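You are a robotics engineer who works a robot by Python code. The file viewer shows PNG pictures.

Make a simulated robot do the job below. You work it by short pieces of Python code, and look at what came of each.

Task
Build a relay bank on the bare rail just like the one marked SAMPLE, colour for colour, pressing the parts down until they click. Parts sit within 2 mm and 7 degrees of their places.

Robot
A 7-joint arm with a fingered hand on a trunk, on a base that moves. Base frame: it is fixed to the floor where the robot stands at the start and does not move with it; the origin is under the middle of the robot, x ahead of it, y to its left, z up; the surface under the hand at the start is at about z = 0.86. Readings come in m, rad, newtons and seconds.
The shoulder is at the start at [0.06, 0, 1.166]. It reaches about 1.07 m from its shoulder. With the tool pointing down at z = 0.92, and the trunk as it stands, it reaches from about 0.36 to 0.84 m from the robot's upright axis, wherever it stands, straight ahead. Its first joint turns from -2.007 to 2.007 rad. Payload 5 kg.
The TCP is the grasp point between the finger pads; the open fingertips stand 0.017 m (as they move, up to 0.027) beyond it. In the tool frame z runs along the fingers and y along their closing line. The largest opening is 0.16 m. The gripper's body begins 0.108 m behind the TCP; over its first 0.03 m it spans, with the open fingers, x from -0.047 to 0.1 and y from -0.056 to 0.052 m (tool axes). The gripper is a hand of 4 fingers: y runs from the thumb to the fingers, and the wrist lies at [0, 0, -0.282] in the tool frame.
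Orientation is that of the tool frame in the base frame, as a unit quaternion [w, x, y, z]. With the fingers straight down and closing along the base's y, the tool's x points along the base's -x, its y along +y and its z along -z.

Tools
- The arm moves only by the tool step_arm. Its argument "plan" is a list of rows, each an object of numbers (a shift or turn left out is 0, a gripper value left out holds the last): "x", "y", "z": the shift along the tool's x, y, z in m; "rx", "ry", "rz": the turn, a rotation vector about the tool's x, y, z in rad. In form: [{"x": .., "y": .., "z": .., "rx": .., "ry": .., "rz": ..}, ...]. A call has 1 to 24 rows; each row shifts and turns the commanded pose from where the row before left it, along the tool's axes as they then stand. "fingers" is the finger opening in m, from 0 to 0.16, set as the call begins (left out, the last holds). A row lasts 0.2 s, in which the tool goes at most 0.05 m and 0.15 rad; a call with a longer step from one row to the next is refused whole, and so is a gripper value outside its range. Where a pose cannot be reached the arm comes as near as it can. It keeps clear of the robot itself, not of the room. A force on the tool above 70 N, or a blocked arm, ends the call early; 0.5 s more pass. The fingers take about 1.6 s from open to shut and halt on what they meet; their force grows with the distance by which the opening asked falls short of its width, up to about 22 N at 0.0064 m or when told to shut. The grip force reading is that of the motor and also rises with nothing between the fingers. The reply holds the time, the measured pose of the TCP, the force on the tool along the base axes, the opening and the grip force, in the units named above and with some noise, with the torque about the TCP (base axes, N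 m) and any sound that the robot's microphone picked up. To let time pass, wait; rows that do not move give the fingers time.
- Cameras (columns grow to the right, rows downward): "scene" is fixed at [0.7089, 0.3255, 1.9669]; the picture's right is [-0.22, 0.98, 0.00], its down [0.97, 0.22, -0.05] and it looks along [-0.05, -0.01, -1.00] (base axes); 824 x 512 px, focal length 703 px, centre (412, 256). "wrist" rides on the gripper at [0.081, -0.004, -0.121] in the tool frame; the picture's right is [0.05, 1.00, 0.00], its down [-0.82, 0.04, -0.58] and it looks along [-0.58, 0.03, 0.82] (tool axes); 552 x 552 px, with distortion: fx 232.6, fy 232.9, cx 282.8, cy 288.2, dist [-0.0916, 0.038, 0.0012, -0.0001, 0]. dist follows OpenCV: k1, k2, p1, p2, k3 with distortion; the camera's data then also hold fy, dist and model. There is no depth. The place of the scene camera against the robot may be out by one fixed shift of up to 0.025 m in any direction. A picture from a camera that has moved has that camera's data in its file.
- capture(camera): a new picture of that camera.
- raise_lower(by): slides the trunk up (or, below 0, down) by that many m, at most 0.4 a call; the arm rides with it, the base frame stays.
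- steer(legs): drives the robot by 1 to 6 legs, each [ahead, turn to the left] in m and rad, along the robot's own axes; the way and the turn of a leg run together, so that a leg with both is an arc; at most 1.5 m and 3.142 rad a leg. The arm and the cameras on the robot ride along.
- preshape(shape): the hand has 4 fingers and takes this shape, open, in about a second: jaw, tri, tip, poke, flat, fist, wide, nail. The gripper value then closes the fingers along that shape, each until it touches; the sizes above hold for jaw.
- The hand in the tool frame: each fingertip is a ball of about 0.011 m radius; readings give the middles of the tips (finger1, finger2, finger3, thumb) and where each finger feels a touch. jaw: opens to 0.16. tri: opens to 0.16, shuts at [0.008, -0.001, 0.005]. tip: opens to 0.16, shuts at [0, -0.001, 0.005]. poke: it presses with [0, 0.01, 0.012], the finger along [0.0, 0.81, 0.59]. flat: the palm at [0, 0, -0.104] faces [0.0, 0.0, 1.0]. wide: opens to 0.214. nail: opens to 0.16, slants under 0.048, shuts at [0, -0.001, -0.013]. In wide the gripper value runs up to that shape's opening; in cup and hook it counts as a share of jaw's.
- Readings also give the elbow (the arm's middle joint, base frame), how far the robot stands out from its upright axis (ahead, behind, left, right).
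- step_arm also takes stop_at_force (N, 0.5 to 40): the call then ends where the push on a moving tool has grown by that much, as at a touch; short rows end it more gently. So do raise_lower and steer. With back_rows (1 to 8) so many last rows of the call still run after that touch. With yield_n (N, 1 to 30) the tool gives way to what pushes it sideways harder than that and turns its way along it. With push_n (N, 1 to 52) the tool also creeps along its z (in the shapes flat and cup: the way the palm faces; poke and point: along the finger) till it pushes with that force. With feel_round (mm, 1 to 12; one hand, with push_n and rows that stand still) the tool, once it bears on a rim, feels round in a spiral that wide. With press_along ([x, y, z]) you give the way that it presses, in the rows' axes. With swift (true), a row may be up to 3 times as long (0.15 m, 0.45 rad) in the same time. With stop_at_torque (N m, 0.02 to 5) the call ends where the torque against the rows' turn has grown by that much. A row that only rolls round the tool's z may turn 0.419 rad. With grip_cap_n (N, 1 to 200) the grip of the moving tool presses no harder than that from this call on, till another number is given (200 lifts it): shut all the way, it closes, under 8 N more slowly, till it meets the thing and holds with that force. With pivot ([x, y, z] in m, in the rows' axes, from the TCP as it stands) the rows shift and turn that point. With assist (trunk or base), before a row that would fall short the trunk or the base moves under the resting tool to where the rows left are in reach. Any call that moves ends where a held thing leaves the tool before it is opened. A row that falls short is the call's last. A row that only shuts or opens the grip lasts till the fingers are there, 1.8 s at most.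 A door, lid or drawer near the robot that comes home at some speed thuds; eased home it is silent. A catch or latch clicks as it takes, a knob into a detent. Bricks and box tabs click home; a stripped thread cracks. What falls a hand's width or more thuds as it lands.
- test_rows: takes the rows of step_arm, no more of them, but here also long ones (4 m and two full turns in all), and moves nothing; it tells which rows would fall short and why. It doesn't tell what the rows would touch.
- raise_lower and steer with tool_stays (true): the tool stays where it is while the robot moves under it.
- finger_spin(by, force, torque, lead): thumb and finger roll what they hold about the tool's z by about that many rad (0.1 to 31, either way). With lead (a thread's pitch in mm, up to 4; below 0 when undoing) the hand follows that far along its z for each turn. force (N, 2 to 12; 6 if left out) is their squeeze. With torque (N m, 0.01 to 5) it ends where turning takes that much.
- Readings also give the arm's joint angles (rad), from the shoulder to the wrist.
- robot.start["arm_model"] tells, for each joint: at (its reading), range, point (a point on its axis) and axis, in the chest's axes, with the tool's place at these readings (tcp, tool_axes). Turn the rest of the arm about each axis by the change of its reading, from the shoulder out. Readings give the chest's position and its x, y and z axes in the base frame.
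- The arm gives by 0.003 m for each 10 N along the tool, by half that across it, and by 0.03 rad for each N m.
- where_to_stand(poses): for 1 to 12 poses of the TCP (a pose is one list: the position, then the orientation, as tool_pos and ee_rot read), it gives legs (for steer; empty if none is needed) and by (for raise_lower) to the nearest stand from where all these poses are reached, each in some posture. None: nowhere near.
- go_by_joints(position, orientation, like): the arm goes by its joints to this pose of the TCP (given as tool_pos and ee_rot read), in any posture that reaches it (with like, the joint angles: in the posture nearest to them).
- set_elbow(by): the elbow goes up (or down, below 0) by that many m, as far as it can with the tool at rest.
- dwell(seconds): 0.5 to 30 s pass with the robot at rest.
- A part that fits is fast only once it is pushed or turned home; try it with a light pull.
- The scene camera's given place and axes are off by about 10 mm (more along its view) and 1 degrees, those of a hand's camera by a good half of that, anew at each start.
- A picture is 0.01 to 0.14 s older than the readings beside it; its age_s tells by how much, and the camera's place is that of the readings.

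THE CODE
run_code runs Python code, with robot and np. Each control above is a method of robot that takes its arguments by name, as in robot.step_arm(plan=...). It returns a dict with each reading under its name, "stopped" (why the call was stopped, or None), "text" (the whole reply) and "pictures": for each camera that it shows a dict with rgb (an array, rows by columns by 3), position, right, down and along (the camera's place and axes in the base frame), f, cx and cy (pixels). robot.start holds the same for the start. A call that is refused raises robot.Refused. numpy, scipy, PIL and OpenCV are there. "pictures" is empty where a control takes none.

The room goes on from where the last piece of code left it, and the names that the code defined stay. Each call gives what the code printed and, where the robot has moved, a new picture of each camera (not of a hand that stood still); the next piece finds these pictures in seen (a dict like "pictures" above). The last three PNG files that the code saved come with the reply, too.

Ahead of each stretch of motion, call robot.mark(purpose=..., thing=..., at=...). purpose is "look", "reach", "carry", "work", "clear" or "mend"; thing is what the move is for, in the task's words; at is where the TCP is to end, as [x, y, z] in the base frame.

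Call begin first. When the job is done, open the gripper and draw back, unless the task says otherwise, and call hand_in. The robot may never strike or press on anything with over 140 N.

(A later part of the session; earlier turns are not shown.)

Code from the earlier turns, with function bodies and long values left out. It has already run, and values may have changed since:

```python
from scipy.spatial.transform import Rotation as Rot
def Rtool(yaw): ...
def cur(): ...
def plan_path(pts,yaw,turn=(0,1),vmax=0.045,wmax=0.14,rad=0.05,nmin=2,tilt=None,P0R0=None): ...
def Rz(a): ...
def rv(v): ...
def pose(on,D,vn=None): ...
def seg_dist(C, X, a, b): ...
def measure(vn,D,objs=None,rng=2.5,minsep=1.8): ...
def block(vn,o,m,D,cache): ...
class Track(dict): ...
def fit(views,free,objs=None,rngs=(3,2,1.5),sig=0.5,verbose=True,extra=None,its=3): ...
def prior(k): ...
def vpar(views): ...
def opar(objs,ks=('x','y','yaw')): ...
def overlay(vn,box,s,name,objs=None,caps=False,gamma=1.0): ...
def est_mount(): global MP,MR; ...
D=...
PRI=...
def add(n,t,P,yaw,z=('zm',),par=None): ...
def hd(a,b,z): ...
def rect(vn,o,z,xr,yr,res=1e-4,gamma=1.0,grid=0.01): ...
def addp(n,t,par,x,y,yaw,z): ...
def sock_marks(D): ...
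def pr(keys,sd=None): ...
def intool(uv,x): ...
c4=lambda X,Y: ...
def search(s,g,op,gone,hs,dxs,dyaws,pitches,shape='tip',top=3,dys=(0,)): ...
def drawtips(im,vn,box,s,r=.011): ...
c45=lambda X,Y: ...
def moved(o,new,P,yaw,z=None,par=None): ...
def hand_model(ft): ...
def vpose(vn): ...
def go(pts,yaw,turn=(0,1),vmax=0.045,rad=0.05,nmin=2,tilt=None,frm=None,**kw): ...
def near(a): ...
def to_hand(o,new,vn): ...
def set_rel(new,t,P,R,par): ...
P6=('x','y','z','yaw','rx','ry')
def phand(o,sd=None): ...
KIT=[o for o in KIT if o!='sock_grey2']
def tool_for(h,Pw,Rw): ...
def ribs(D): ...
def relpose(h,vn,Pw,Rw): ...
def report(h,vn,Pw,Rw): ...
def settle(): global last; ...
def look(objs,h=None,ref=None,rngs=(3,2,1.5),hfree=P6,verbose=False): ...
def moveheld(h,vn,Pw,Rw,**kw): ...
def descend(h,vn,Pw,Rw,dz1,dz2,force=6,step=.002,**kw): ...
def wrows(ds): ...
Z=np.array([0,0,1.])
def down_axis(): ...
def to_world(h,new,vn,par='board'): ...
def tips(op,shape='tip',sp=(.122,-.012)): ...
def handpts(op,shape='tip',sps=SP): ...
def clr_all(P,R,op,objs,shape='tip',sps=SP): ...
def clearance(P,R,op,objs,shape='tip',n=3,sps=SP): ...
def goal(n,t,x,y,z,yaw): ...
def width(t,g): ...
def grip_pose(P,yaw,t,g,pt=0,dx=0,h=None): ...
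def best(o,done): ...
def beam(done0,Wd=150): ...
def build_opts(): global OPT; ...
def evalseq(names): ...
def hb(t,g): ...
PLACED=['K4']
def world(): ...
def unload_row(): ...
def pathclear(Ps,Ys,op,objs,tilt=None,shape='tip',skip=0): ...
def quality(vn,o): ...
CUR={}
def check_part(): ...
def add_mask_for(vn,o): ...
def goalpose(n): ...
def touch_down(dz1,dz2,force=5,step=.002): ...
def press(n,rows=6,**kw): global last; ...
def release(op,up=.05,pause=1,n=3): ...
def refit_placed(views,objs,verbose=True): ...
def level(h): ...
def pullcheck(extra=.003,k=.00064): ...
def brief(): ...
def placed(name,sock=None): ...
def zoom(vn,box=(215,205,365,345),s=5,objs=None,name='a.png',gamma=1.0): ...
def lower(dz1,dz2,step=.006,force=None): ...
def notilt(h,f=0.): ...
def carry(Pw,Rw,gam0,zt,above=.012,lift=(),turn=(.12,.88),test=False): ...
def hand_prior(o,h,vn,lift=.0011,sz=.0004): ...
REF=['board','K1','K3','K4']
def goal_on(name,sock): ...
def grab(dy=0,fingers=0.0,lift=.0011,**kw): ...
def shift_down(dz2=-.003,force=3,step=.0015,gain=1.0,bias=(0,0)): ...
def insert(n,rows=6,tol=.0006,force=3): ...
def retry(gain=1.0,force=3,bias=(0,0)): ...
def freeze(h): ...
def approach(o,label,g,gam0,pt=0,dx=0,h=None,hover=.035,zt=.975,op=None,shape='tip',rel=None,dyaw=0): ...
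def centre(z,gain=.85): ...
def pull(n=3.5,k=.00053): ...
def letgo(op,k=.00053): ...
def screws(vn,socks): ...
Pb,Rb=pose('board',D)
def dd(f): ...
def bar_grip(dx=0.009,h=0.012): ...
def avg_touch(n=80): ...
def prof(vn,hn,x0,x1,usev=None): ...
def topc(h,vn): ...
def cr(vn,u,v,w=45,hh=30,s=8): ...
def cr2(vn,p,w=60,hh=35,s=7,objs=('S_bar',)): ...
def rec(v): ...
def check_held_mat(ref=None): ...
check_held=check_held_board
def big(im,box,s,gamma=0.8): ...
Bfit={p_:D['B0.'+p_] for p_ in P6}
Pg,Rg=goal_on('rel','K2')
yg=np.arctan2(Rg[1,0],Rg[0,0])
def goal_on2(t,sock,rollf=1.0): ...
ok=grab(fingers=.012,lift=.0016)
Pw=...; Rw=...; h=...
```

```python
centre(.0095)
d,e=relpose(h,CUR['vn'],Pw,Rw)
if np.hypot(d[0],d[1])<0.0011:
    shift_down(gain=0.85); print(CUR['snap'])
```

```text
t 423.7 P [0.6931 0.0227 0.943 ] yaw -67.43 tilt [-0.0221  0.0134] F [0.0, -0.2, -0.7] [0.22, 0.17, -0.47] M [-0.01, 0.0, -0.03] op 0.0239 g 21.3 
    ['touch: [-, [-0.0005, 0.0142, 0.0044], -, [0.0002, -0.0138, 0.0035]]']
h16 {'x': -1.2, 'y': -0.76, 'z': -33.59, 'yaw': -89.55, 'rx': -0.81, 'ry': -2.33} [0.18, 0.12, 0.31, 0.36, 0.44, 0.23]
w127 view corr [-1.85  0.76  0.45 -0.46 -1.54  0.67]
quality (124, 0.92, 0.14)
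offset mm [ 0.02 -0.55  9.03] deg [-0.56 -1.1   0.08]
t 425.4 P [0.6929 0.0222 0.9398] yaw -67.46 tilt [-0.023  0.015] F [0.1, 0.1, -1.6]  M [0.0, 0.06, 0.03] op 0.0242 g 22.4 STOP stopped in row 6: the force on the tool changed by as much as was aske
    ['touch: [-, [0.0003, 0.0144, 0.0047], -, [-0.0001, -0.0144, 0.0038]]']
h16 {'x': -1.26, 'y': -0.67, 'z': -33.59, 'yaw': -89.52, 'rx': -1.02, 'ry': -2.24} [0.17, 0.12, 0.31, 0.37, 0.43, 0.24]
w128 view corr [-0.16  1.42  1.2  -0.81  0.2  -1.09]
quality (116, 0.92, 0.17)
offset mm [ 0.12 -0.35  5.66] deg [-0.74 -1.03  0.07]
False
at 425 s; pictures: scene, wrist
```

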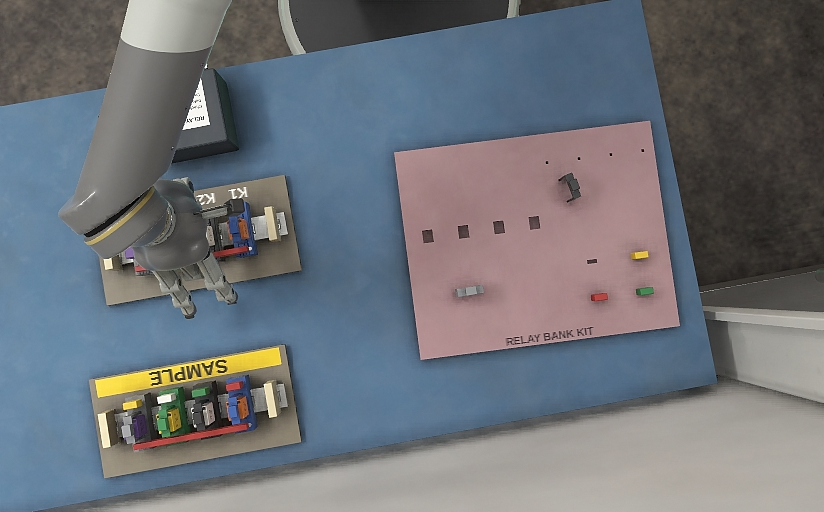

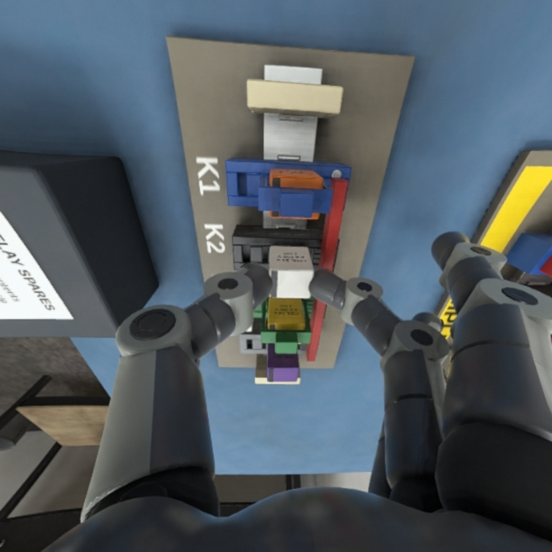

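```python
ok=press(16,6); print(ok); check_held()
if ok:
    held=pull(4.5)
    if held:
        placed('R2'); letgo(.040)
        vn=look(PLACED+['board'],ref=REF)
        for p_ in P6: PRI.pop('R2.'+p_,None)
        sd=fit([vn],opar(['R2'],P6),['R2'],(3,2,1.5),verbose=False); phand('R2',sd)
        zoom(vn,box=(220,150,360,330),s=5,objs=PLACED,name='a.png',gamma=0.7)
```

```text
t 426.9 P [0.6933 0.0221 0.9325] yaw -67.56 tilt [-0.0257  0.0115] F [-2.1, 0.4, 13.0] [-1.37, -0.01, 9.63] M [-0.05, 0.07, -0.01] op 0.0244 g 22.6 
    ['touch: [-, [0.0008, 0.0149, 0.0052], -, [0.0003, -0.0147, 0.0041]]', 'heard: snap']
True
h16 {'x': -0.96, 'y': -0.46, 'z': -33.35, 'yaw': -89.02, 'rx': -1.73, 'ry': -2.24} [0.22, 0.14, 0.32, 0.44, 0.57, 0.28]
w129 view corr [-0.65  1.23 -0.18 -0.56 -0.4  -0.48]
quality (104, 0.85, 0.21)
offset mm [-0.2  -0.04 -0.41] deg [-1.33 -0.84  0.54]
t 428.0 P [0.6936 0.0218 0.9339] yaw -67.52 tilt [-0.0197  0.0148] F [0.6, 0.2, -2.8] [0.69, 0.61, -1.6] M [0.0, 0.03, -0.03] op 0.0245 g 22.1 
    ['touch: [-, [-0.0006, 0.014, 0.005], -, [0.0011, -0.0142, 0.0042]]']
t 428.6 P [0.6936 0.0213 0.9343] yaw -67.60 tilt [-0.023   0.0144] F [0.1, 1.0, -4.7] [1.27, 0.52, -4.39] M [0.0, 0.0, -0.02] op 0.0244 g 22.1 
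    ['touch: [-, [-0.0002, 0.0142, 0.0049], -, [-0.001, -0.0132, 0.0036]]']
held -4.39
R2 {'x': 2.8, 'y': 24.8, 'z': 28.34, 'yaw': -179.28, 'rx': 0.0, 'ry': 0.0} 
t 430.1 P [0.6931 0.0237 0.9709] yaw -67.56 tilt [-0.0244  0.0143] F [0.1, 0.5, 0.3]  M [0.02, 0.03, -0.06] op 0.0394 g 0.0 
w130 view corr [-1.13 -0.11  0.35  0.62 -1.   -0.18]
R2 {'x': 2.38, 'y': 25.48, 'z': 29.93, 'yaw': -180.22, 'rx': -1.34, 'ry': -1.33} [0.16, 0.29, 0.78, 0.5, 0.56, 0.32]
at 430 s; pictures: scene, wrist, a.png
```

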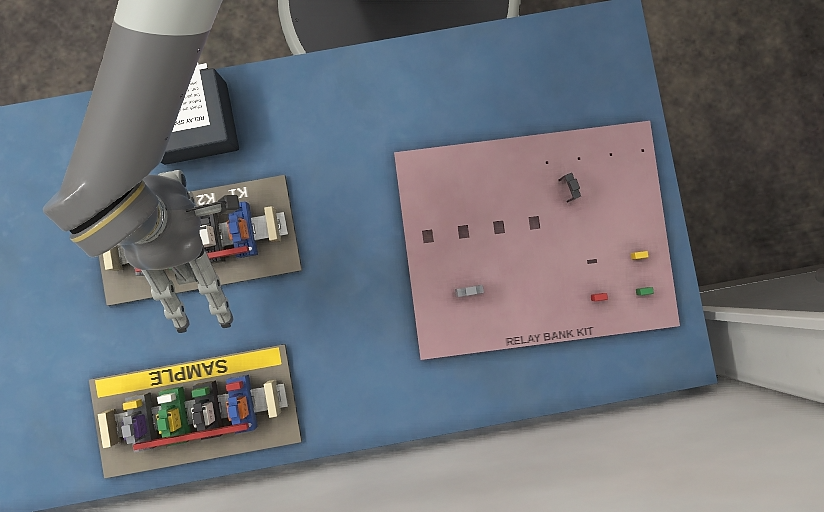

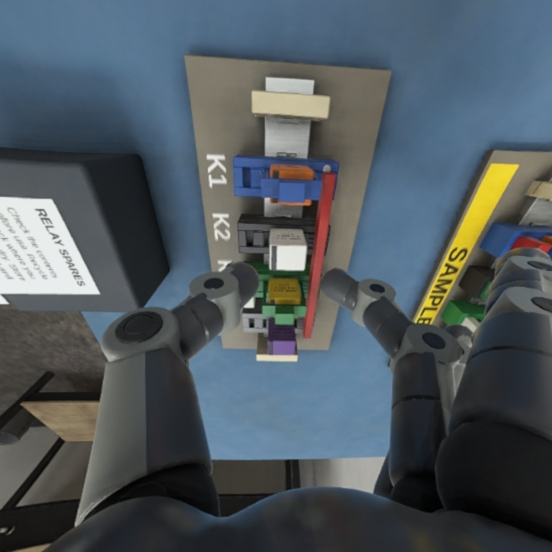

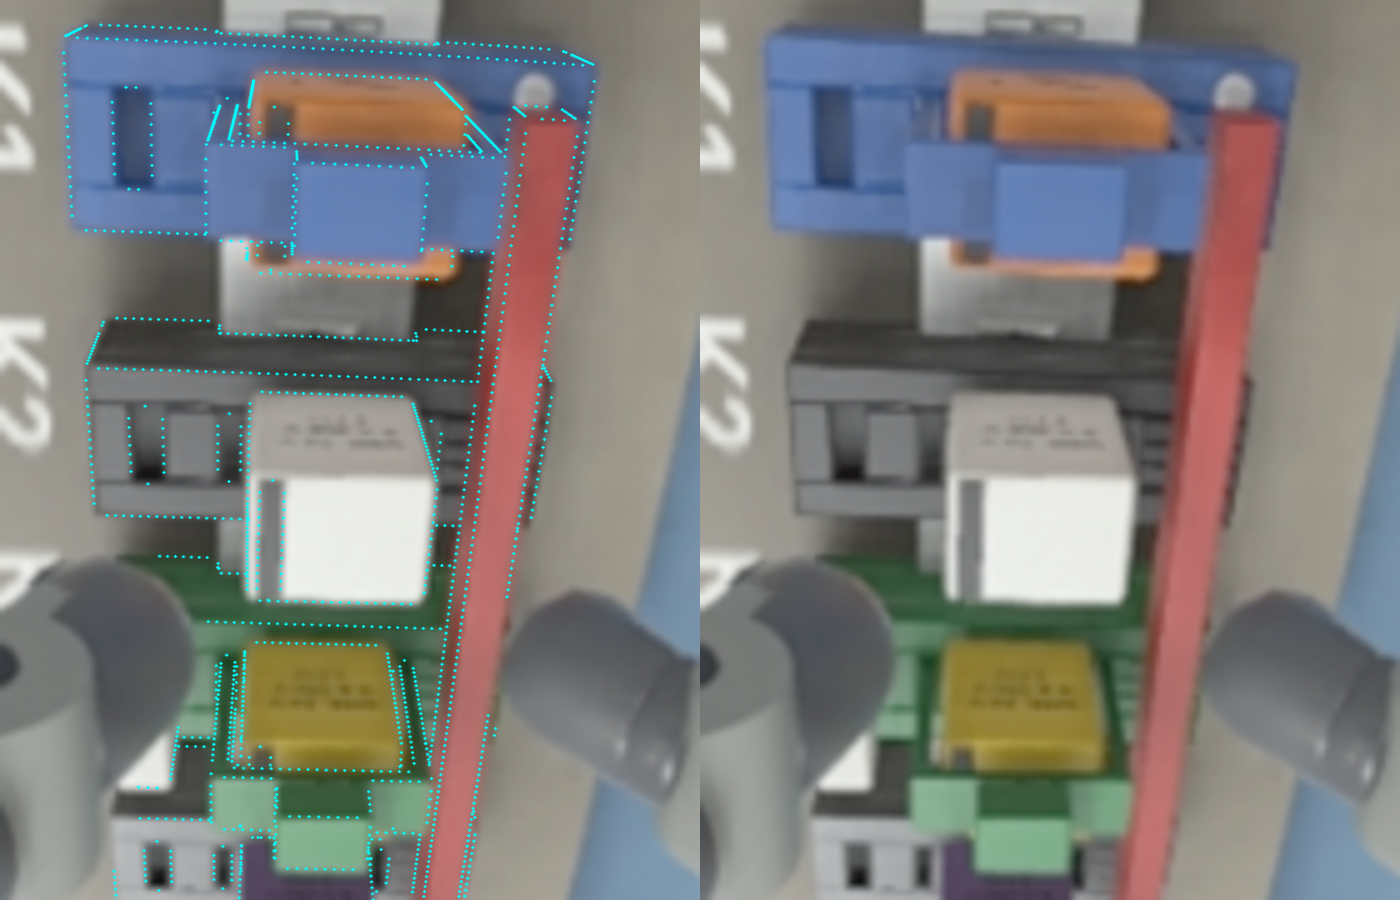

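```python
D['R2.z']=0.0284; PRI['R2.z']=(0.0284,0.0002)
sd=fit(['w130'],opar(['R2'],P6),['R2'],(2,1.5),verbose=False); phand('R2',sd)
print(hb('clip',-90),hb('clip',90),width('clip',-90))
Pg,Rg=goal_on2('clip','K2'); yg=np.arctan2(Rg[1,0],Rg[0,0])
for op in (0.038,0.047): print(op,clearance(*grip_pose(Pg,yg,'clip',-90),op,PLACED+['box']))
ok=approach('clip_black','black clip',-90,-57,zt=0.995); print(ok)
zoom(CUR['vn'],box=(220,200,360,340),s=5,objs=KIT,name='a.png',gamma=0.7)
```

```text
R2 {'x': 2.46, 'y': 25.03, 'z': 28.47, 'yaw': -180.47, 'rx': -2.03, 'ry': -1.41} [0.15, 0.17, 0.19, 0.51, 0.49, 0.33]
0.0395 0.0395 0.038
0.038 [(4.4, 'R2', 'f2'), (8.0, 'B0', 'f2'), (21.8, 'K2', 'f2')]
0.047 [(8.1, 'B0', 'f2'), (8.9, 'R2', 'f2'), (21.8, 'K2', 'f2')]
rows 15 path clearance ((22.7, 'clip_black', 'f2'), 14) grip clearance [(29.9, 'tag_yellow', 'f1'), (42.9, 'tag_red', 'f3')]
t 433.6 P [0.5007 0.5369 0.9549] yaw -56.95 tilt [0.004  0.0004] F [-1.0, -0.5, 0.4]  M [0.03, -0.04, 0.0] op 0.0477 g 0.0 
w131 view corr [-2.01  0.08  0.71 -1.46 -1.83 -0.26]
clip_black moved [ 0.07 -0.08  0.  ] -0.48 quality (185, 0.88, 0.13) tips [[0.0302, 0.1242, -0.0153], [0.0003, 0.0345, 0.0058], [-0.0298, 0.1247, -0.0156], [-0.0002, -0.0372, 0.0041]]
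True
at 434 s; pictures: scene, wrist, a.png
```

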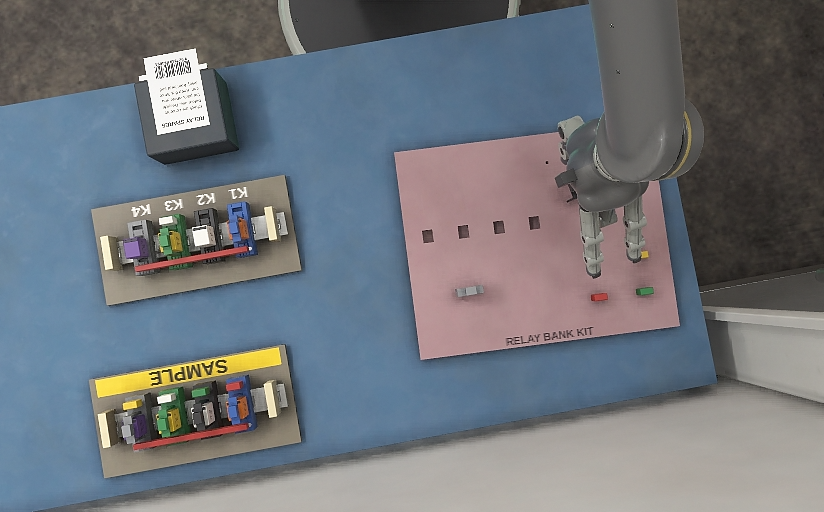

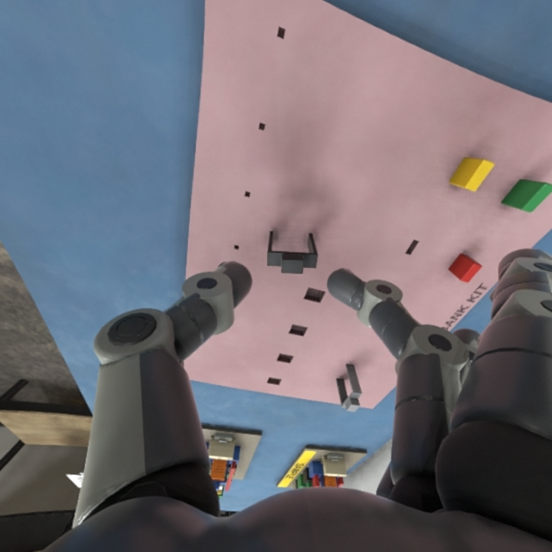

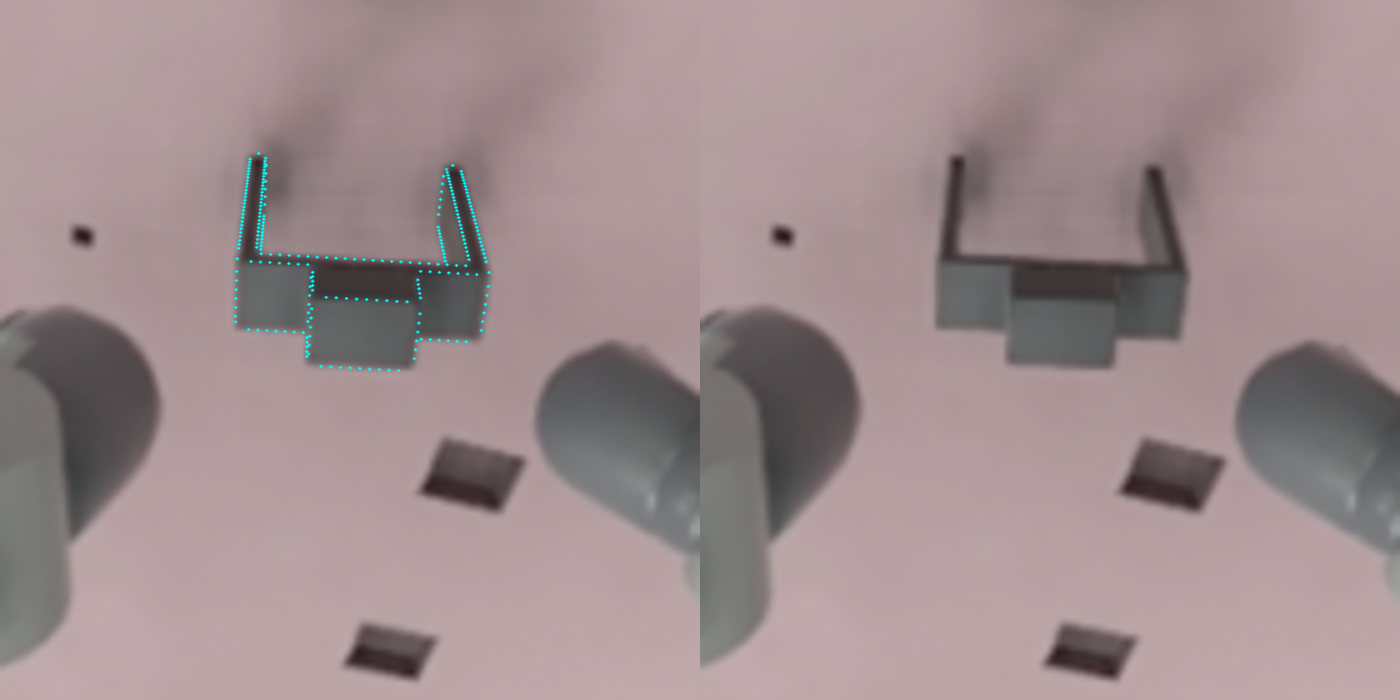

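```python
ok=grab(fingers=.022,lift=.0012); print(ok)
if ok:
    h=CUR['h_']
    Pw,Rw=goal_on2('clip','K2',rollf=0.5)
    if abs((np.degrees(tool_for(h,Pw,Rw)[1])+67+180)%360-180)>90: Rw=Rw@Rz(np.pi)
    print(np.round(Rb.T@(Pw-Pb)*1000,2),np.degrees(tool_for(h,Pw,Rw)[1]))
    carry(Pw,Rw,-67,1.018,above=.046,lift=(.004,))
    zoom(CUR['vn'],box=(210,170,370,360),s=4,objs=PLACED+[h],name='a.png',gamma=0.7)
```

```text
t 436.1 P [0.5034 0.5378 0.9196] yaw -57.43 tilt [ 0.0024 -0.0004] F [-0.5, 0.1, -0.8]  M [-0.02, -0.01, 0.02] op 0.0477 g 0.0 
t 437.2 P [0.5034 0.5379 0.9195] yaw -57.43 tilt [ 0.0024 -0.0004] F [-0.1, -0.2, -0.4] [0.01, -0.21, 0.07] M [0.03, -0.02, -0.01] op 0.0351 g 22.1 
    ['touch: [-, [-0.0007, 0.0193, 0.0052], -, [0.0009, -0.0191, 0.003]]']
w132 view corr [-1.13  0.03 -0.33  0.82  0.06 -0.42]
h17 {'x': 0.64, 'y': -0.29, 'z': -42.72, 'yaw': 89.93, 'rx': -0.05, 'ry': -0.25} 
h17 {'x': 0.78, 'y': -0.22, 'z': -42.81, 'yaw': 90.32, 'rx': 0.37, 'ry': 0.61} [0.2, 0.07, 0.24, 0.25, 0.3, 0.14]
quality (363, 0.85, 0.14)
True
[ 2.6  24.95 22.35] -67.44239877456211
rows 17 path clearance ((35.2, 'R2', 'f2'), 16)
t 441.3 P [0.6883 0.0225 0.9819] yaw -67.66 tilt [-0.013   0.0059] F [0.5, 0.0, -1.3]  M [-0.01, 0.03, 0.02] op 0.0347 g 22.4 
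    ['touch: [-, [-0.0001, 0.0188, 0.0055], -, [-0.0003, -0.0193, 0.0031]]']
h17 {'x': 0.82, 'y': -0.01, 'z': -42.68, 'yaw': 90.37, 'rx': 0.28, 'ry': 0.7} [0.24, 0.09, 0.28, 0.28, 0.3, 0.16]
w133 view corr [-0.55  0.5   0.4   0.45 -0.32 -0.27]
quality (348, 0.76, 0.2)
offset mm [-3.5   1.06 44.67] deg [-0.34 -0.02 -0.09]
at 442 s; pictures: scene, wrist, a.png
```

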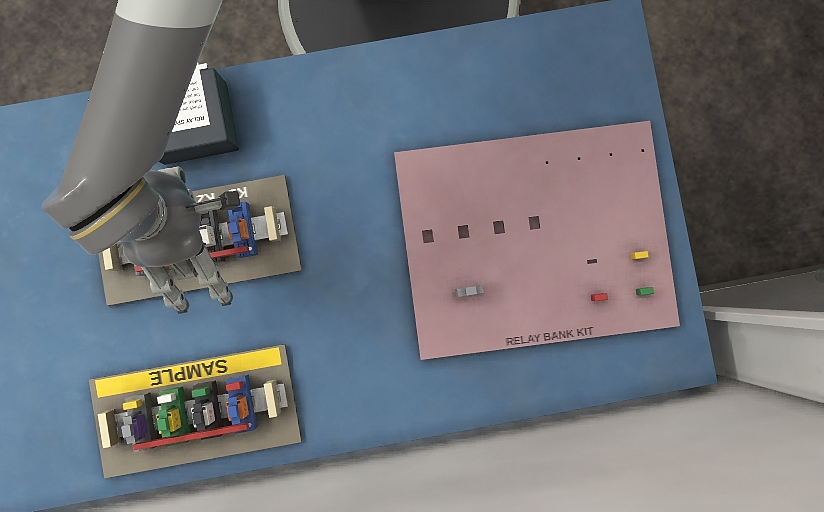

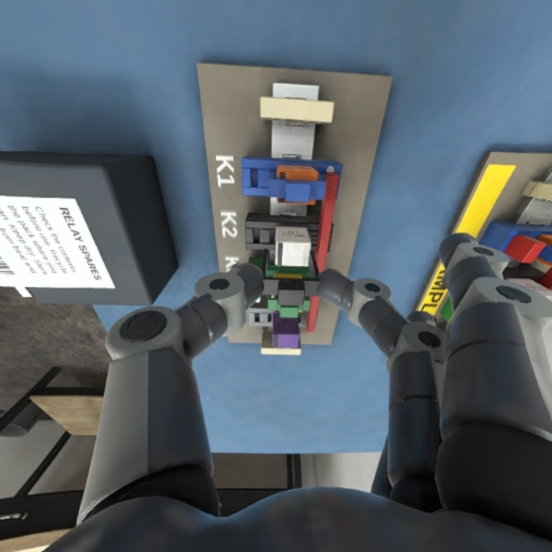

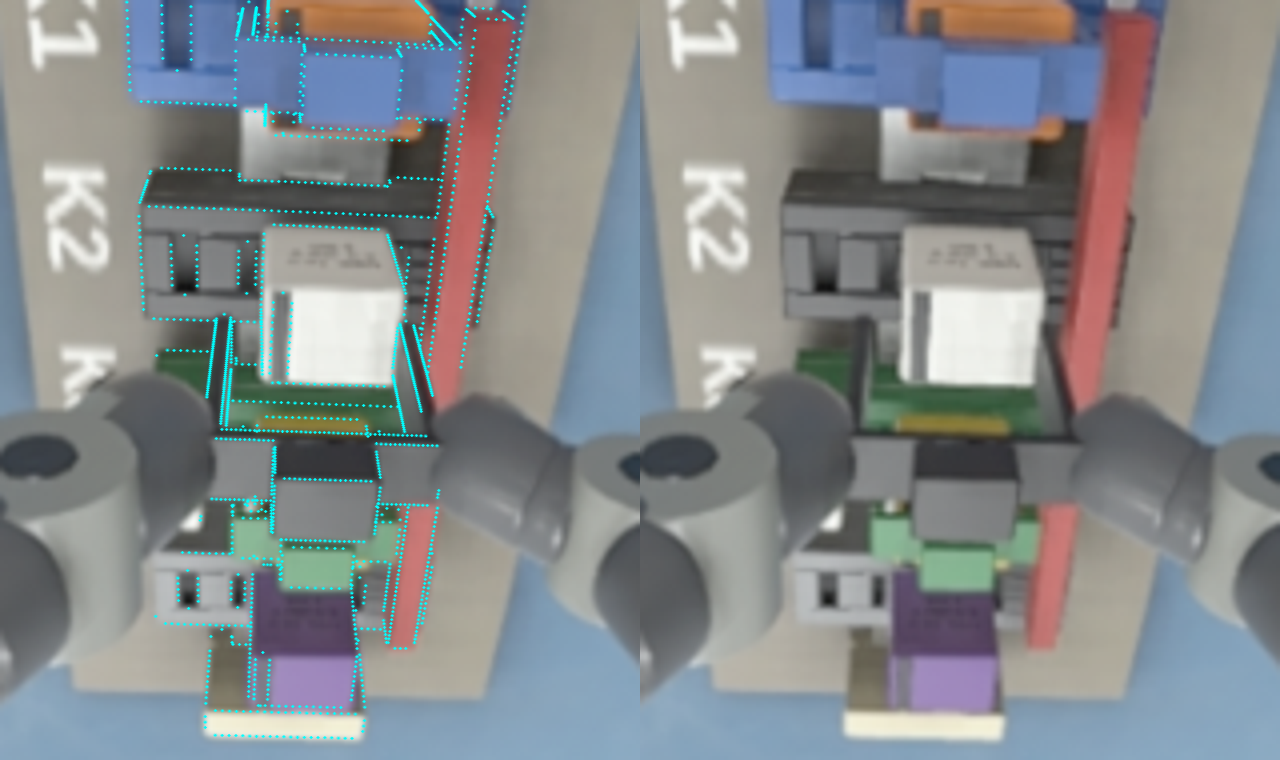

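```python
freeze(h)
centre(.0435,gain=1.0)
d,e=relpose(h,CUR['vn'],Pw,Rw)
if np.hypot(d[0],d[1])<0.0016:
    lower(.042,.0105,force=3)
    zoom(CUR['vn'],box=(220,200,360,340),s=5,objs=PLACED+[h],name='a.png',gamma=0.6)
```

```text
t 442.8 P [0.6926 0.0245 0.9803] yaw -67.60 tilt [-0.0139  0.0158] F [0.0, -0.2, -0.6] [-0.17, 0.75, -0.46] M [0.02, -0.01, -0.03] op 0.0347 g 22.1 
    ['touch: [-, [0.0005, 0.0189, 0.0053], -, [0.0005, -0.0196, 0.0024]]']
h17 {'x': 0.79, 'y': -0.05, 'z': -42.69, 'yaw': 90.44, 'rx': 0.31, 'ry': 0.78} [0.14, 0.08, 0.21, 0.22, 0.19, 0.14]
w134 view corr [-0.83 -0.23  0.89  0.31 -0.16 -0.49]
quality (348, 0.78, 0.17)
offset mm [ 0.86  0.16 43.25] deg [0.26 0.02 0.01]
t 445.0 P [0.6915 0.0244 0.9493] yaw -67.55 tilt [-0.0126  0.0064] F [0.1, 0.1, -0.4]  M [0.01, 0.0, 0.0] op 0.0347 g 21.4 
    ['touch: [-, [0.0005, 0.0189, 0.0055], -, [-0.0003, -0.0191, 0.0027]]']
h17 {'x': 0.8, 'y': -0.09, 'z': -42.69, 'yaw': 90.43, 'rx': 0.33, 'ry': 0.79} [0.14, 0.08, 0.22, 0.24, 0.19, 0.15]
w135 view corr [-0.81  1.25  1.33 -0.64  0.09 -1.33]
quality (306, 0.71, 0.21)
offset mm [-0.32 -0.16 11.2 ] deg [-0.26  0.09 -0.04]
at 445 s; pictures: scene, wrist, a.png
```

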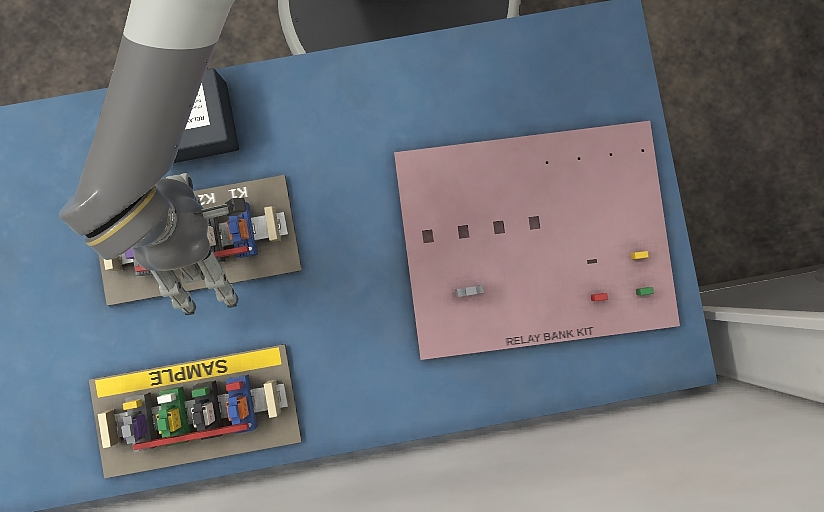

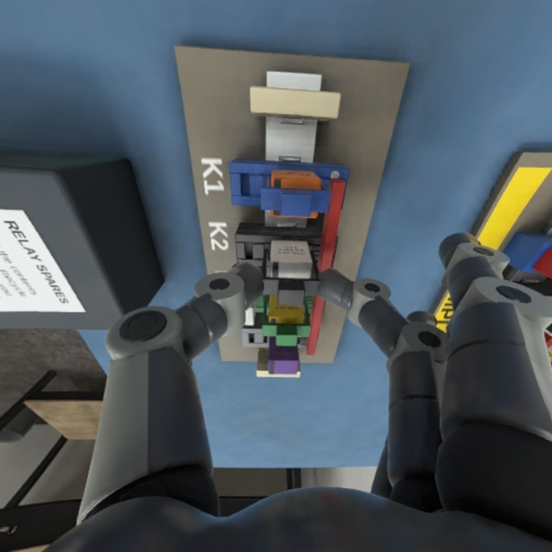

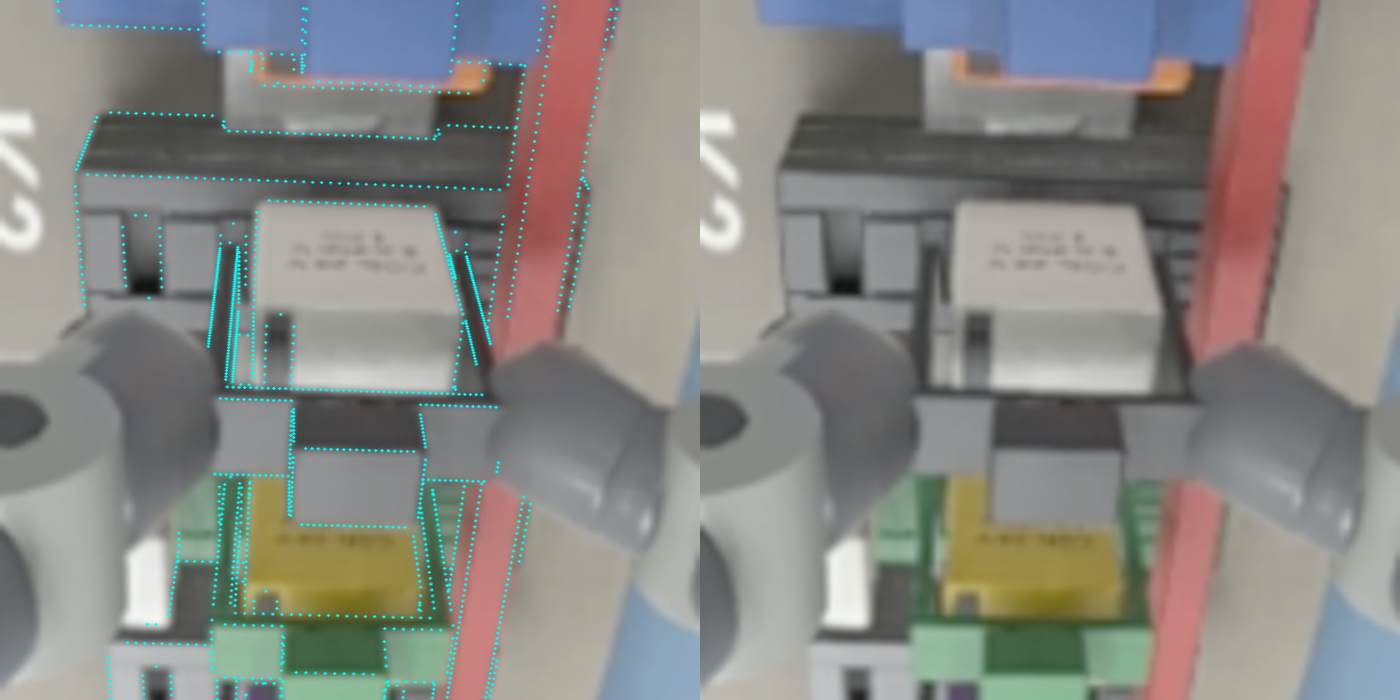

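```python
shift_down(gain=0.85); print(CUR['snap'])
d,e=relpose(h,CUR['vn'],Pw,Rw)
ok=CUR['snap']
if d[2]<0.0025:
    ok=press(8,4) or ok
    print(ok)
    if ok:
        held=pull(3.2)
        if held:
            check_held(); placed('C2'); letgo(.047)
```

```text
t 448.3 P [0.6925 0.0238 0.936 ] yaw -67.56 tilt [-0.0125  0.0049] F [0.2, 0.9, 1.5]  M [0.01, 0.03, -0.01] op 0.0347 g 22.6 STOP stopped in row 12: the force on the tool changed by as much as was ask
    ['touch: [-, [0.0002, 0.0191, 0.0051], -, [-0.0001, -0.0194, 0.0033]]', 'heard: snap']
h17 {'x': 0.76, 'y': -0.26, 'z': -42.55, 'yaw': 90.4, 'rx': 0.3, 'ry': 1.06} [0.15, 0.11, 0.22, 0.24, 0.2, 0.16]
w136 view corr [-1.97  0.58  1.24 -0.02 -0.89 -1.2 ]
quality (277, 0.68, 0.27)
offset mm [ 0.23  0.04 -0.59] deg [-0.3   0.39 -0.07]
True
t 449.3 P [0.6927 0.0244 0.9349] yaw -67.60 tilt [-0.0136  0.0049] F [-1.2, 0.5, 8.7] [-0.98, 0.52, 6.33] M [-0.01, 0.08, 0.03] op 0.0347 g 21.8 
    ['touch: [-, [0.0003, 0.0191, 0.0055], -, [0.0001, -0.0189, 0.003]]']
True
t 450.2 P [0.6927 0.0237 0.9357] yaw -67.62 tilt [-0.0124  0.0062] F [0.8, 0.6, -3.4] [1.22, 0.11, -3.09] M [0.0, 0.03, 0.02] op 0.0343 g 21.3 
    ['touch: [-, [0.0004, 0.0189, 0.0064], -, [-0.0001, -0.0181, 0.0031]]']
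held -3.09
h17 {'x': 0.67, 'y': -0.12, 'z': -42.69, 'yaw': 90.26, 'rx': 0.19, 'ry': 1.09} [0.15, 0.11, 0.22, 0.24, 0.2, 0.17]
w137 view corr [-0.41  0.52  1.46  0.76  0.1   0.05]
quality (295, 0.73, 0.27)
offset mm [ 0.18  0.19 -0.26] deg [-0.37  0.42 -0.2 ]
C2 {'x': 2.78, 'y': 25.14, 'z': 22.35, 'yaw': -0.02, 'rx': 0.0, 'ry': 0.0} 
t 451.7 P [0.6922 0.0235 0.9723] yaw -67.55 tilt [-0.0142  0.0046] F [0.2, -0.1, 0.3]  M [-0.01, 0.0, 0.04] op 0.0465 g 0.1
at 452 s; pictures: scene, wrist
```

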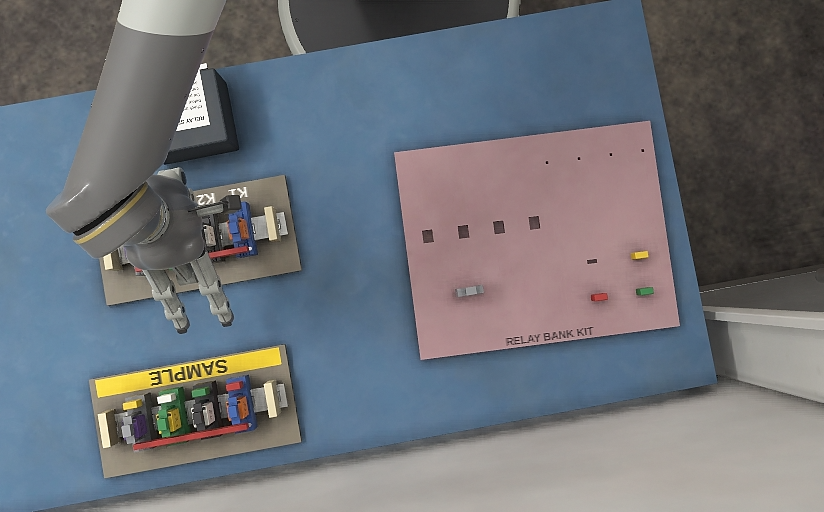

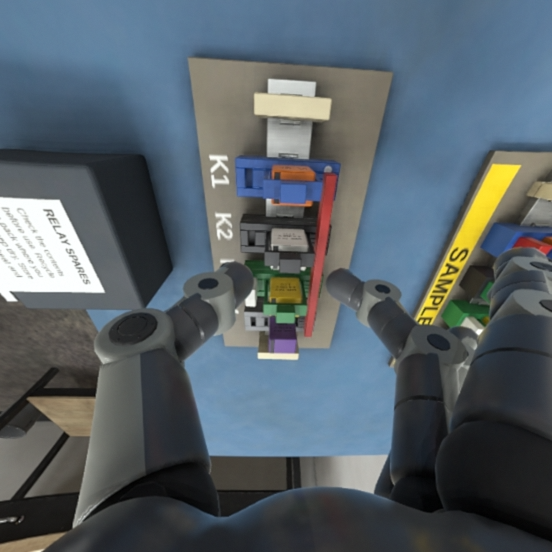

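```python
print(hb('tag',-90),width('tag',-90))
def tagtest(sock,extra,gs=(-90,90),pts=(-25,-20,-15,-10,10,15,20,25),hs=(0.016,0.018)):
    Pg,Rg=goal_on2('tag',sock); yg=np.arctan2(Rg[1,0],Rg[0,0])
    for g in gs:
        for pt in pts:
            if g*pt<0: continue
            for hh in hs:
                r=[clearance(*grip_pose(Pg,yg,'tag',g,pt,0,hh),op,PLACED+['box']+extra,n=2) for op in (0.019,0.025)]
                print(sock,g,pt,hh,r)
print('green first'); tagtest('K2',[])
print('red after green'); tagtest('K1',['G_tag_green'],pts=(-20,-15,15,20))
print('yellow'); tagtest('K4',['G_tag_green','G_tag_red','G_clip_grey'],pts=(-20,-15,15,20))
```

```text
0.016 0.019
green first
K2 -90 -25 0.016 [[(2.7, 'T3', 'th'), (5.3, 'K2', 'f2')], [(0.1, 'T3', 'th'), (5.3, 'C1', 'f2')]]
K2 -90 -25 0.018 [[(3.4, 'T3', 'th'), (5.7, 'C1', 'f2')], [(0.9, 'T3', 'th'), (5.3, 'C1', 'f2')]]
K2 -90 -20 0.016 [[(2.9, 'T3', 'th'), (4.1, 'C1', 'f2')], [(0.2, 'T3', 'th'), (3.6, 'C1', 'f2')]]
K2 -90 -20 0.018 [[(3.6, 'T3', 'th'), (4.1, 'C1', 'f2')], [(1.1, 'T3', 'th'), (3.6, 'C1', 'f2')]]
K2 -90 -15 0.016 [[(2.5, 'C1', 'f2'), (3.0, 'T3', 'th')], [(0.3, 'T3', 'th'), (1.9, 'C1', 'f2')]]
K2 -90 -15 0.018 [[(2.5, 'C1', 'f2'), (3.7, 'T3', 'th')], [(1.2, 'T3', 'th'), (1.9, 'C1', 'f2')]]
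K2 -90 -10 0.016 [[(0.5, 'E1', 'f3'), (0.9, 'C1', 'f2')], [(0.2, 'C1', 'f2'), (0.4, 'T3', 'th')]]
K2 -90 -10 0.018 [[(0.9, 'C1', 'f2'), (2.5, 'E1', 'f3')], [(0.2, 'C1', 'f2'), (1.3, 'T3', 'th')]]
K2 90 10 0.016 [[(-11.0, 'R4', 'f1'), (-1.4, 'T3', 'f2')], [(-11.0, 'R4', 'f1'), (-3.4, 'T3', 'f2')]]
K2 90 10 0.018 [[(-11.0, 'R4', 'f1'), (-0.1, 'T3', 'f2')], [(-11.0, 'R4', 'f1'), (-1.8, 'T3', 'f2')]]
K2 90 15 0.016 [[(-11.0, 'R4', 'f1'), (-1.5, 'T3', 'f2')], [(-11.0, 'R4', 'f1'), (-3.5, 'T3', 'f2')]]
K2 90 15 0.018 [[(-11.0, 'R4', 'f1'), (-0.3, 'T3', 'f2')], [(-11.0, 'R4', 'f1'), (-1.9, 'T3', 'f2')]]
K2 90 20 0.016 [[(-11.0, 'R4', 'f1'), (-1.7, 'T3', 'f2')], [(-11.0, 'R4', 'f1'), (-3.8, 'T3', 'f2')]]
K2 90 20 0.018 [[(-11.0, 'R4', 'f1'), (-0.5, 'T3', 'f2')], [(-11.0, 'R4', 'f1'), (-2.2, 'T3', 'f2')]]
K2 90 25 0.016 [[(-11.0, 'R4', 'f1'), (-1.9, 'T3', 'f2')], [(-11.0, 'R4', 'f1'), (-4.0, 'T3', 'f2')]]
K2 90 25 0.018 [[(-11.0, 'R4', 'f1'), (-0.7, 'T3', 'f2')], [(-11.0, 'R4', 'f1'), (-2.5, 'T3', 'f2')]]
red after green
K1 -90 -20 0.016 [[(3.3, 'G_tag_green', 'th'), (5.7, 'K1', 'f2')], [(0.6, 'G_tag_green', 'th'), (7.1, 'K1', 'f2')]]
K1 -90 -20 0.018 [[(4.0, 'G_tag_green', 'th'), (7.6, 'K1', 'f2')], [(1.4, 'G_tag_green', 'th'), (8.0, 'C2', 'th')]]
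K1 -90 -15 0.016 [[(3.4, 'G_tag_green', 'th'), (5.7, 'K1', 'f2')], [(0.7, 'G_tag_green', 'th'), (5.9, 'C2', 'th')]]
K1 -90 -15 0.018 [[(4.1, 'G_tag_green', 'th'), (7.5, 'C2', 'th')], [(1.6, 'G_tag_green', 'th'), (6.2, 'C2', 'th')]]
K1 90 15 0.016 [[(-11.0, 'R3', 'f1'), (-10.0, 'C3', 'f1')], [(-11.0, 'R3', 'f1'), (-10.0, 'C3', 'f1')]]
K1 90 15 0.018 [[(-11.0, 'R3', 'f1'), (-10.0, 'C3', 'f1')], [(-11.0, 'R3', 'f1'), (-10.0, 'C3', 'f1')]]
K1 90 20 0.016 [[(-11.0, 'R3', 'f1'), (-9.6, 'C3', 'f1')], [(-11.0, 'R3', 'f1'), (-9.6, 'C3', 'f1')]]
K1 90 20 0.018 [[(-11.0, 'R3', 'f1'), (-9.0, 'C3', 'f1')], [(-11.0, 'R3', 'f1'), (-9.0, 'C3', 'f1')]]
yellow
K4 -90 -20 0.016 [[(-11.0, 'R2', 'f3'), (-10.0, 'C2', 'f3')], [(-11.0, 'R2', 'f3'), (-10.0, 'C2', 'f3')]]
K4 -90 -20 0.018 [[(-11.0, 'R2', 'f3'), (-9.2, 'C2', 'f3')], [(-11.0, 'R2', 'f3'), (-9.2, 'C2', 'f3')]]
K4 -90 -15 0.016 [[(-11.0, 'R2', 'f3'), (-10.1, 'C2', 'f3')], [(-11.0, 'R2', 'f3'), (-10.1, 'C2', 'f3')]]
K4 -90 -15 0.018 [[(-11.0, 'R2', 'f3'), (-10.1, 'C2', 'f3')], [(-11.0, 'R2', 'f3'), (-10.1, 'C2', 'f3')]]
K4 90 15 0.016 [[(3.5, 'T3', 'th'), (5.7, 'K4', 'f2')], [(0.8, 'T3', 'th'), (5.7, 'C3', 'th')]]
K4 90 15 0.018 [[(4.1, 'T3', 'th'), (7.5, 'C3', 'th')], [(1.5, 'T3', 'th'), (6.1, 'C3', 'th')]]
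K4 90 20 0.016 [[(3.5, 'T3', 'th'), (5.7, 'K4', 'f2')], [(0.8, 'T3', 'th'), (6.8, 'E4', 'f2')]]
K4 90 20 0.018 [[(4.1, 'T3', 'th'), (7.5, 'K4', 'f2')], [(1.4, 'T3', 'th'), (7.9, 'C3', 'th')]]
at 452 s; pictures: none, as the robot has not moved
```

```python
Pk,_=pose('tag_green',D)
Pg,Rg=grip_pose(Pk,D['tag_green.yaw'],'tag',-90,-20,0,0.018)
P0,R0,y0=cur(); gam=near(D['tag_green.yaw']-np.pi/2)
rows,Ps,Ys=plan_path([[P0[0],P0[1],0.998],[Pg[0],Pg[1],0.998],Pg],gam,(0.08,0.92),tilt=(0,np.radians(-20),0))
t=robot.test_rows(plan=rows[:24])['text']; print(len(rows),np.degrees(gam),t)
if 'every row' in t:
    ok=approach('tag_green','green tag',-90,20,pt=-20,h=.018,zt=0.998,op=.027,hover=0.03); print(ok)
    zoom(CUR['vn'],box=(230,200,350,320),s=6,objs=KIT,name='a.png',gamma=0.8)
```

```text
19 20.302269493507612 every row is in reach
fingertips at the last pose, as now bent (base frame): [[0.554, 0.789, 0.902], [0.618, 0.718, 0.893], [0.607, 0.808, 0.921], [0.641, 0.652, 0.895]]
rows 19 path clearance ((18.0, 'tag_green', 'f2'), 18) grip clearance [(17.6, 'tag_red', 'th'), (34.8, 'tag_yellow', 'th')]
t 456.1 P [0.6267 0.6856 0.9298] yaw 20.45 tilt [-0.001  -0.3507] F [0.2, 0.4, -0.3]  M [0.02, -0.03, -0.01] op 0.0275 g 0.0 
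w138 view corr [ 1.05  0.41  2.06 -1.04  0.64  0.73]
tag_green moved [ 0.01 -0.05  0.  ] -1.04 quality (63, 0.98, 0.1) tips [[0.0304, 0.122, -0.012], [-0.0005, 0.0236, 0.0063], [-0.0299, 0.1255, -0.0153], [0.0003, -0.0261, 0.0043]]
True
at 457 s; pictures: scene, wrist, a.png
```

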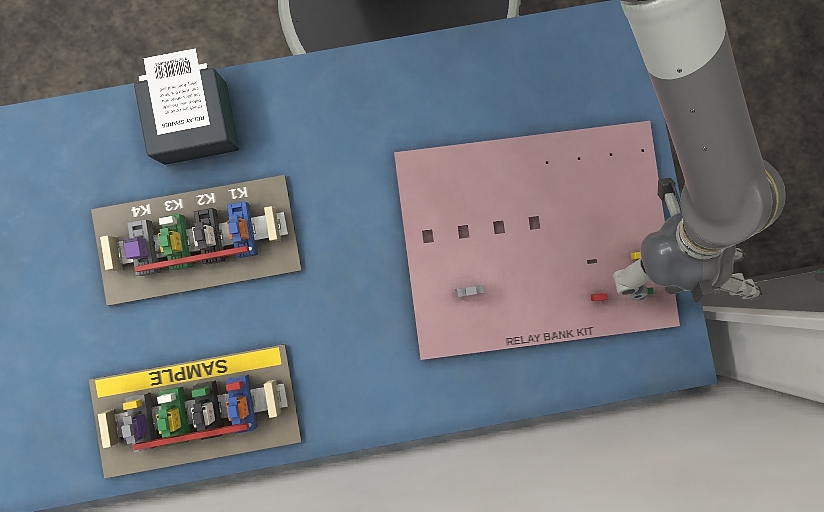

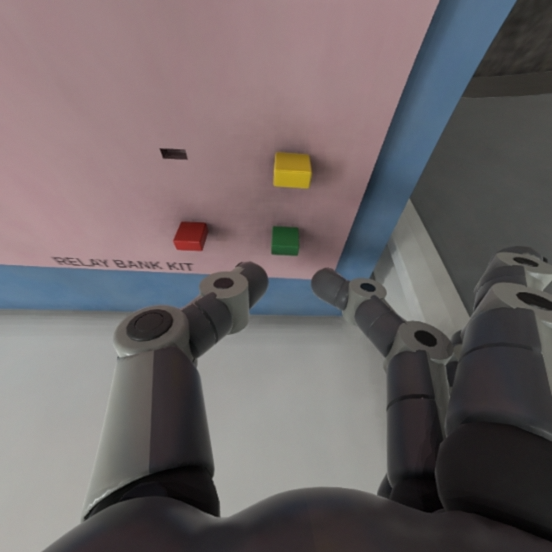

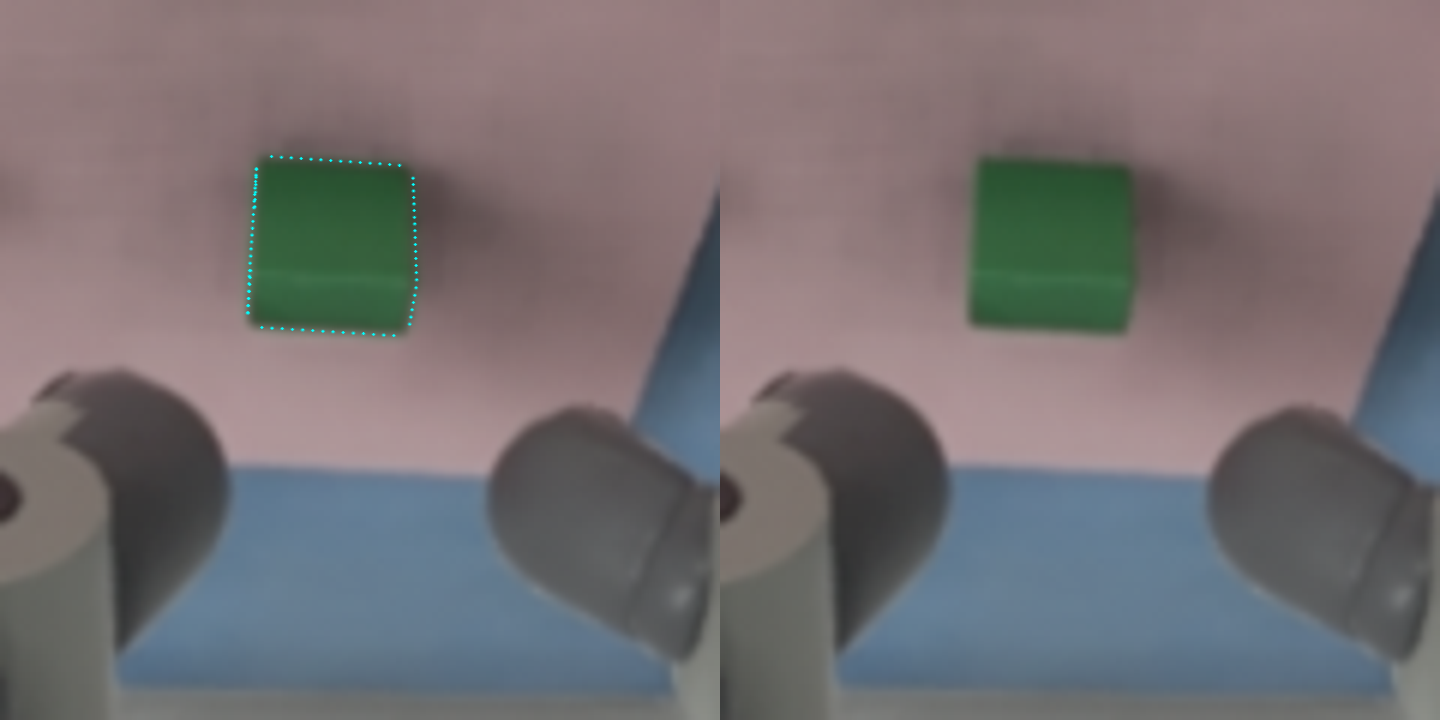

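```python
ok=grab(fingers=.004); print(ok)
h=CUR['h_']
Pw,Rw=goal_on2('tag','K2',rollf=0.5)
if abs((np.degrees(tool_for(h,Pw,Rw)[1])-22+180)%360-180)>90: Rw=Rw@Rz(np.pi)
Pt,y_,tl=tool_for(h,Pw,Rw); print(np.round(Rb.T@(Pw-Pb)*1000,2),np.degrees(y_),tl)
for dz in (0.05,0.04,0.03,0.02,0.012,0.006,0):
    print(dz,clearance(Pt+Z*dz,Rtool(y_)@rv(tl),0.018,PLACED+['box']))
```

```text
t 458.4 P [0.6295 0.6832 0.8978] yaw 19.33 tilt [ 0.0001 -0.35  ] F [0.0, 0.2, -0.1]  M [-0.02, 0.0, 0.01] op 0.0275 g 0.1 
t 459.7 P [0.6295 0.6832 0.8978] yaw 19.33 tilt [ 0.0002 -0.35  ] F [-0.5, 0.3, 0.3] [0.07, -0.17, 0.17] M [-0.01, 0.02, 0.0] op 0.0168 g 22.1 
    ['touch: [-, [0.0003, 0.0101, 0.0061], -, [-0.0003, -0.0099, 0.0043]]']
w139 view corr [ 1.    0.51 -0.19 -1.12  0.74  0.08]
h18 {'x': -6.94, 'y': -0.2, 'z': -20.28, 'yaw': 89.87, 'rx': 20.05, 'ry': 0.05} 
h18 {'x': -6.78, 'y': -0.1, 'z': -20.13, 'yaw': 90.72, 'rx': 20.77, 'ry': 0.79} [0.24, 0.14, 0.36, 0.85, 0.96, 0.93]
quality (64, 0.95, 0.12)
True
[-29.48  24.66  28.34] 22.356836717970754 [-0.0337 -0.3621  0.0062]
0.05 [(21.5, 'C2', 'f2'), (25.8, 'C3', 'th'), (26.5, 'R2', 'f2')]
0.04 [(14.7, 'C2', 'f2'), (18.5, 'R2', 'f2'), (20.1, 'C3', 'th')]
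0.03 [(8.7, 'C2', 'f2'), (12.1, 'R2', 'f2'), (15.3, 'C3', 'th')]
0.02 [(6.7, 'C2', 'f2'), (9.0, 'R2', 'th'), (11.6, 'T3', 'th')]
0.012 [(6.7, 'C2', 'f2'), (7.1, 'C1', 'f2'), (7.5, 'T3', 'th')]
0.006 [(4.4, 'C1', 'f2'), (5.0, 'T3', 'th'), (6.7, 'C2', 'f2')]
0 [(2.5, 'T3', 'th'), (3.6, 'C1', 'f2'), (6.1, 'K2', 'f2')]
at 460 s; pictures: scene, wrist
```

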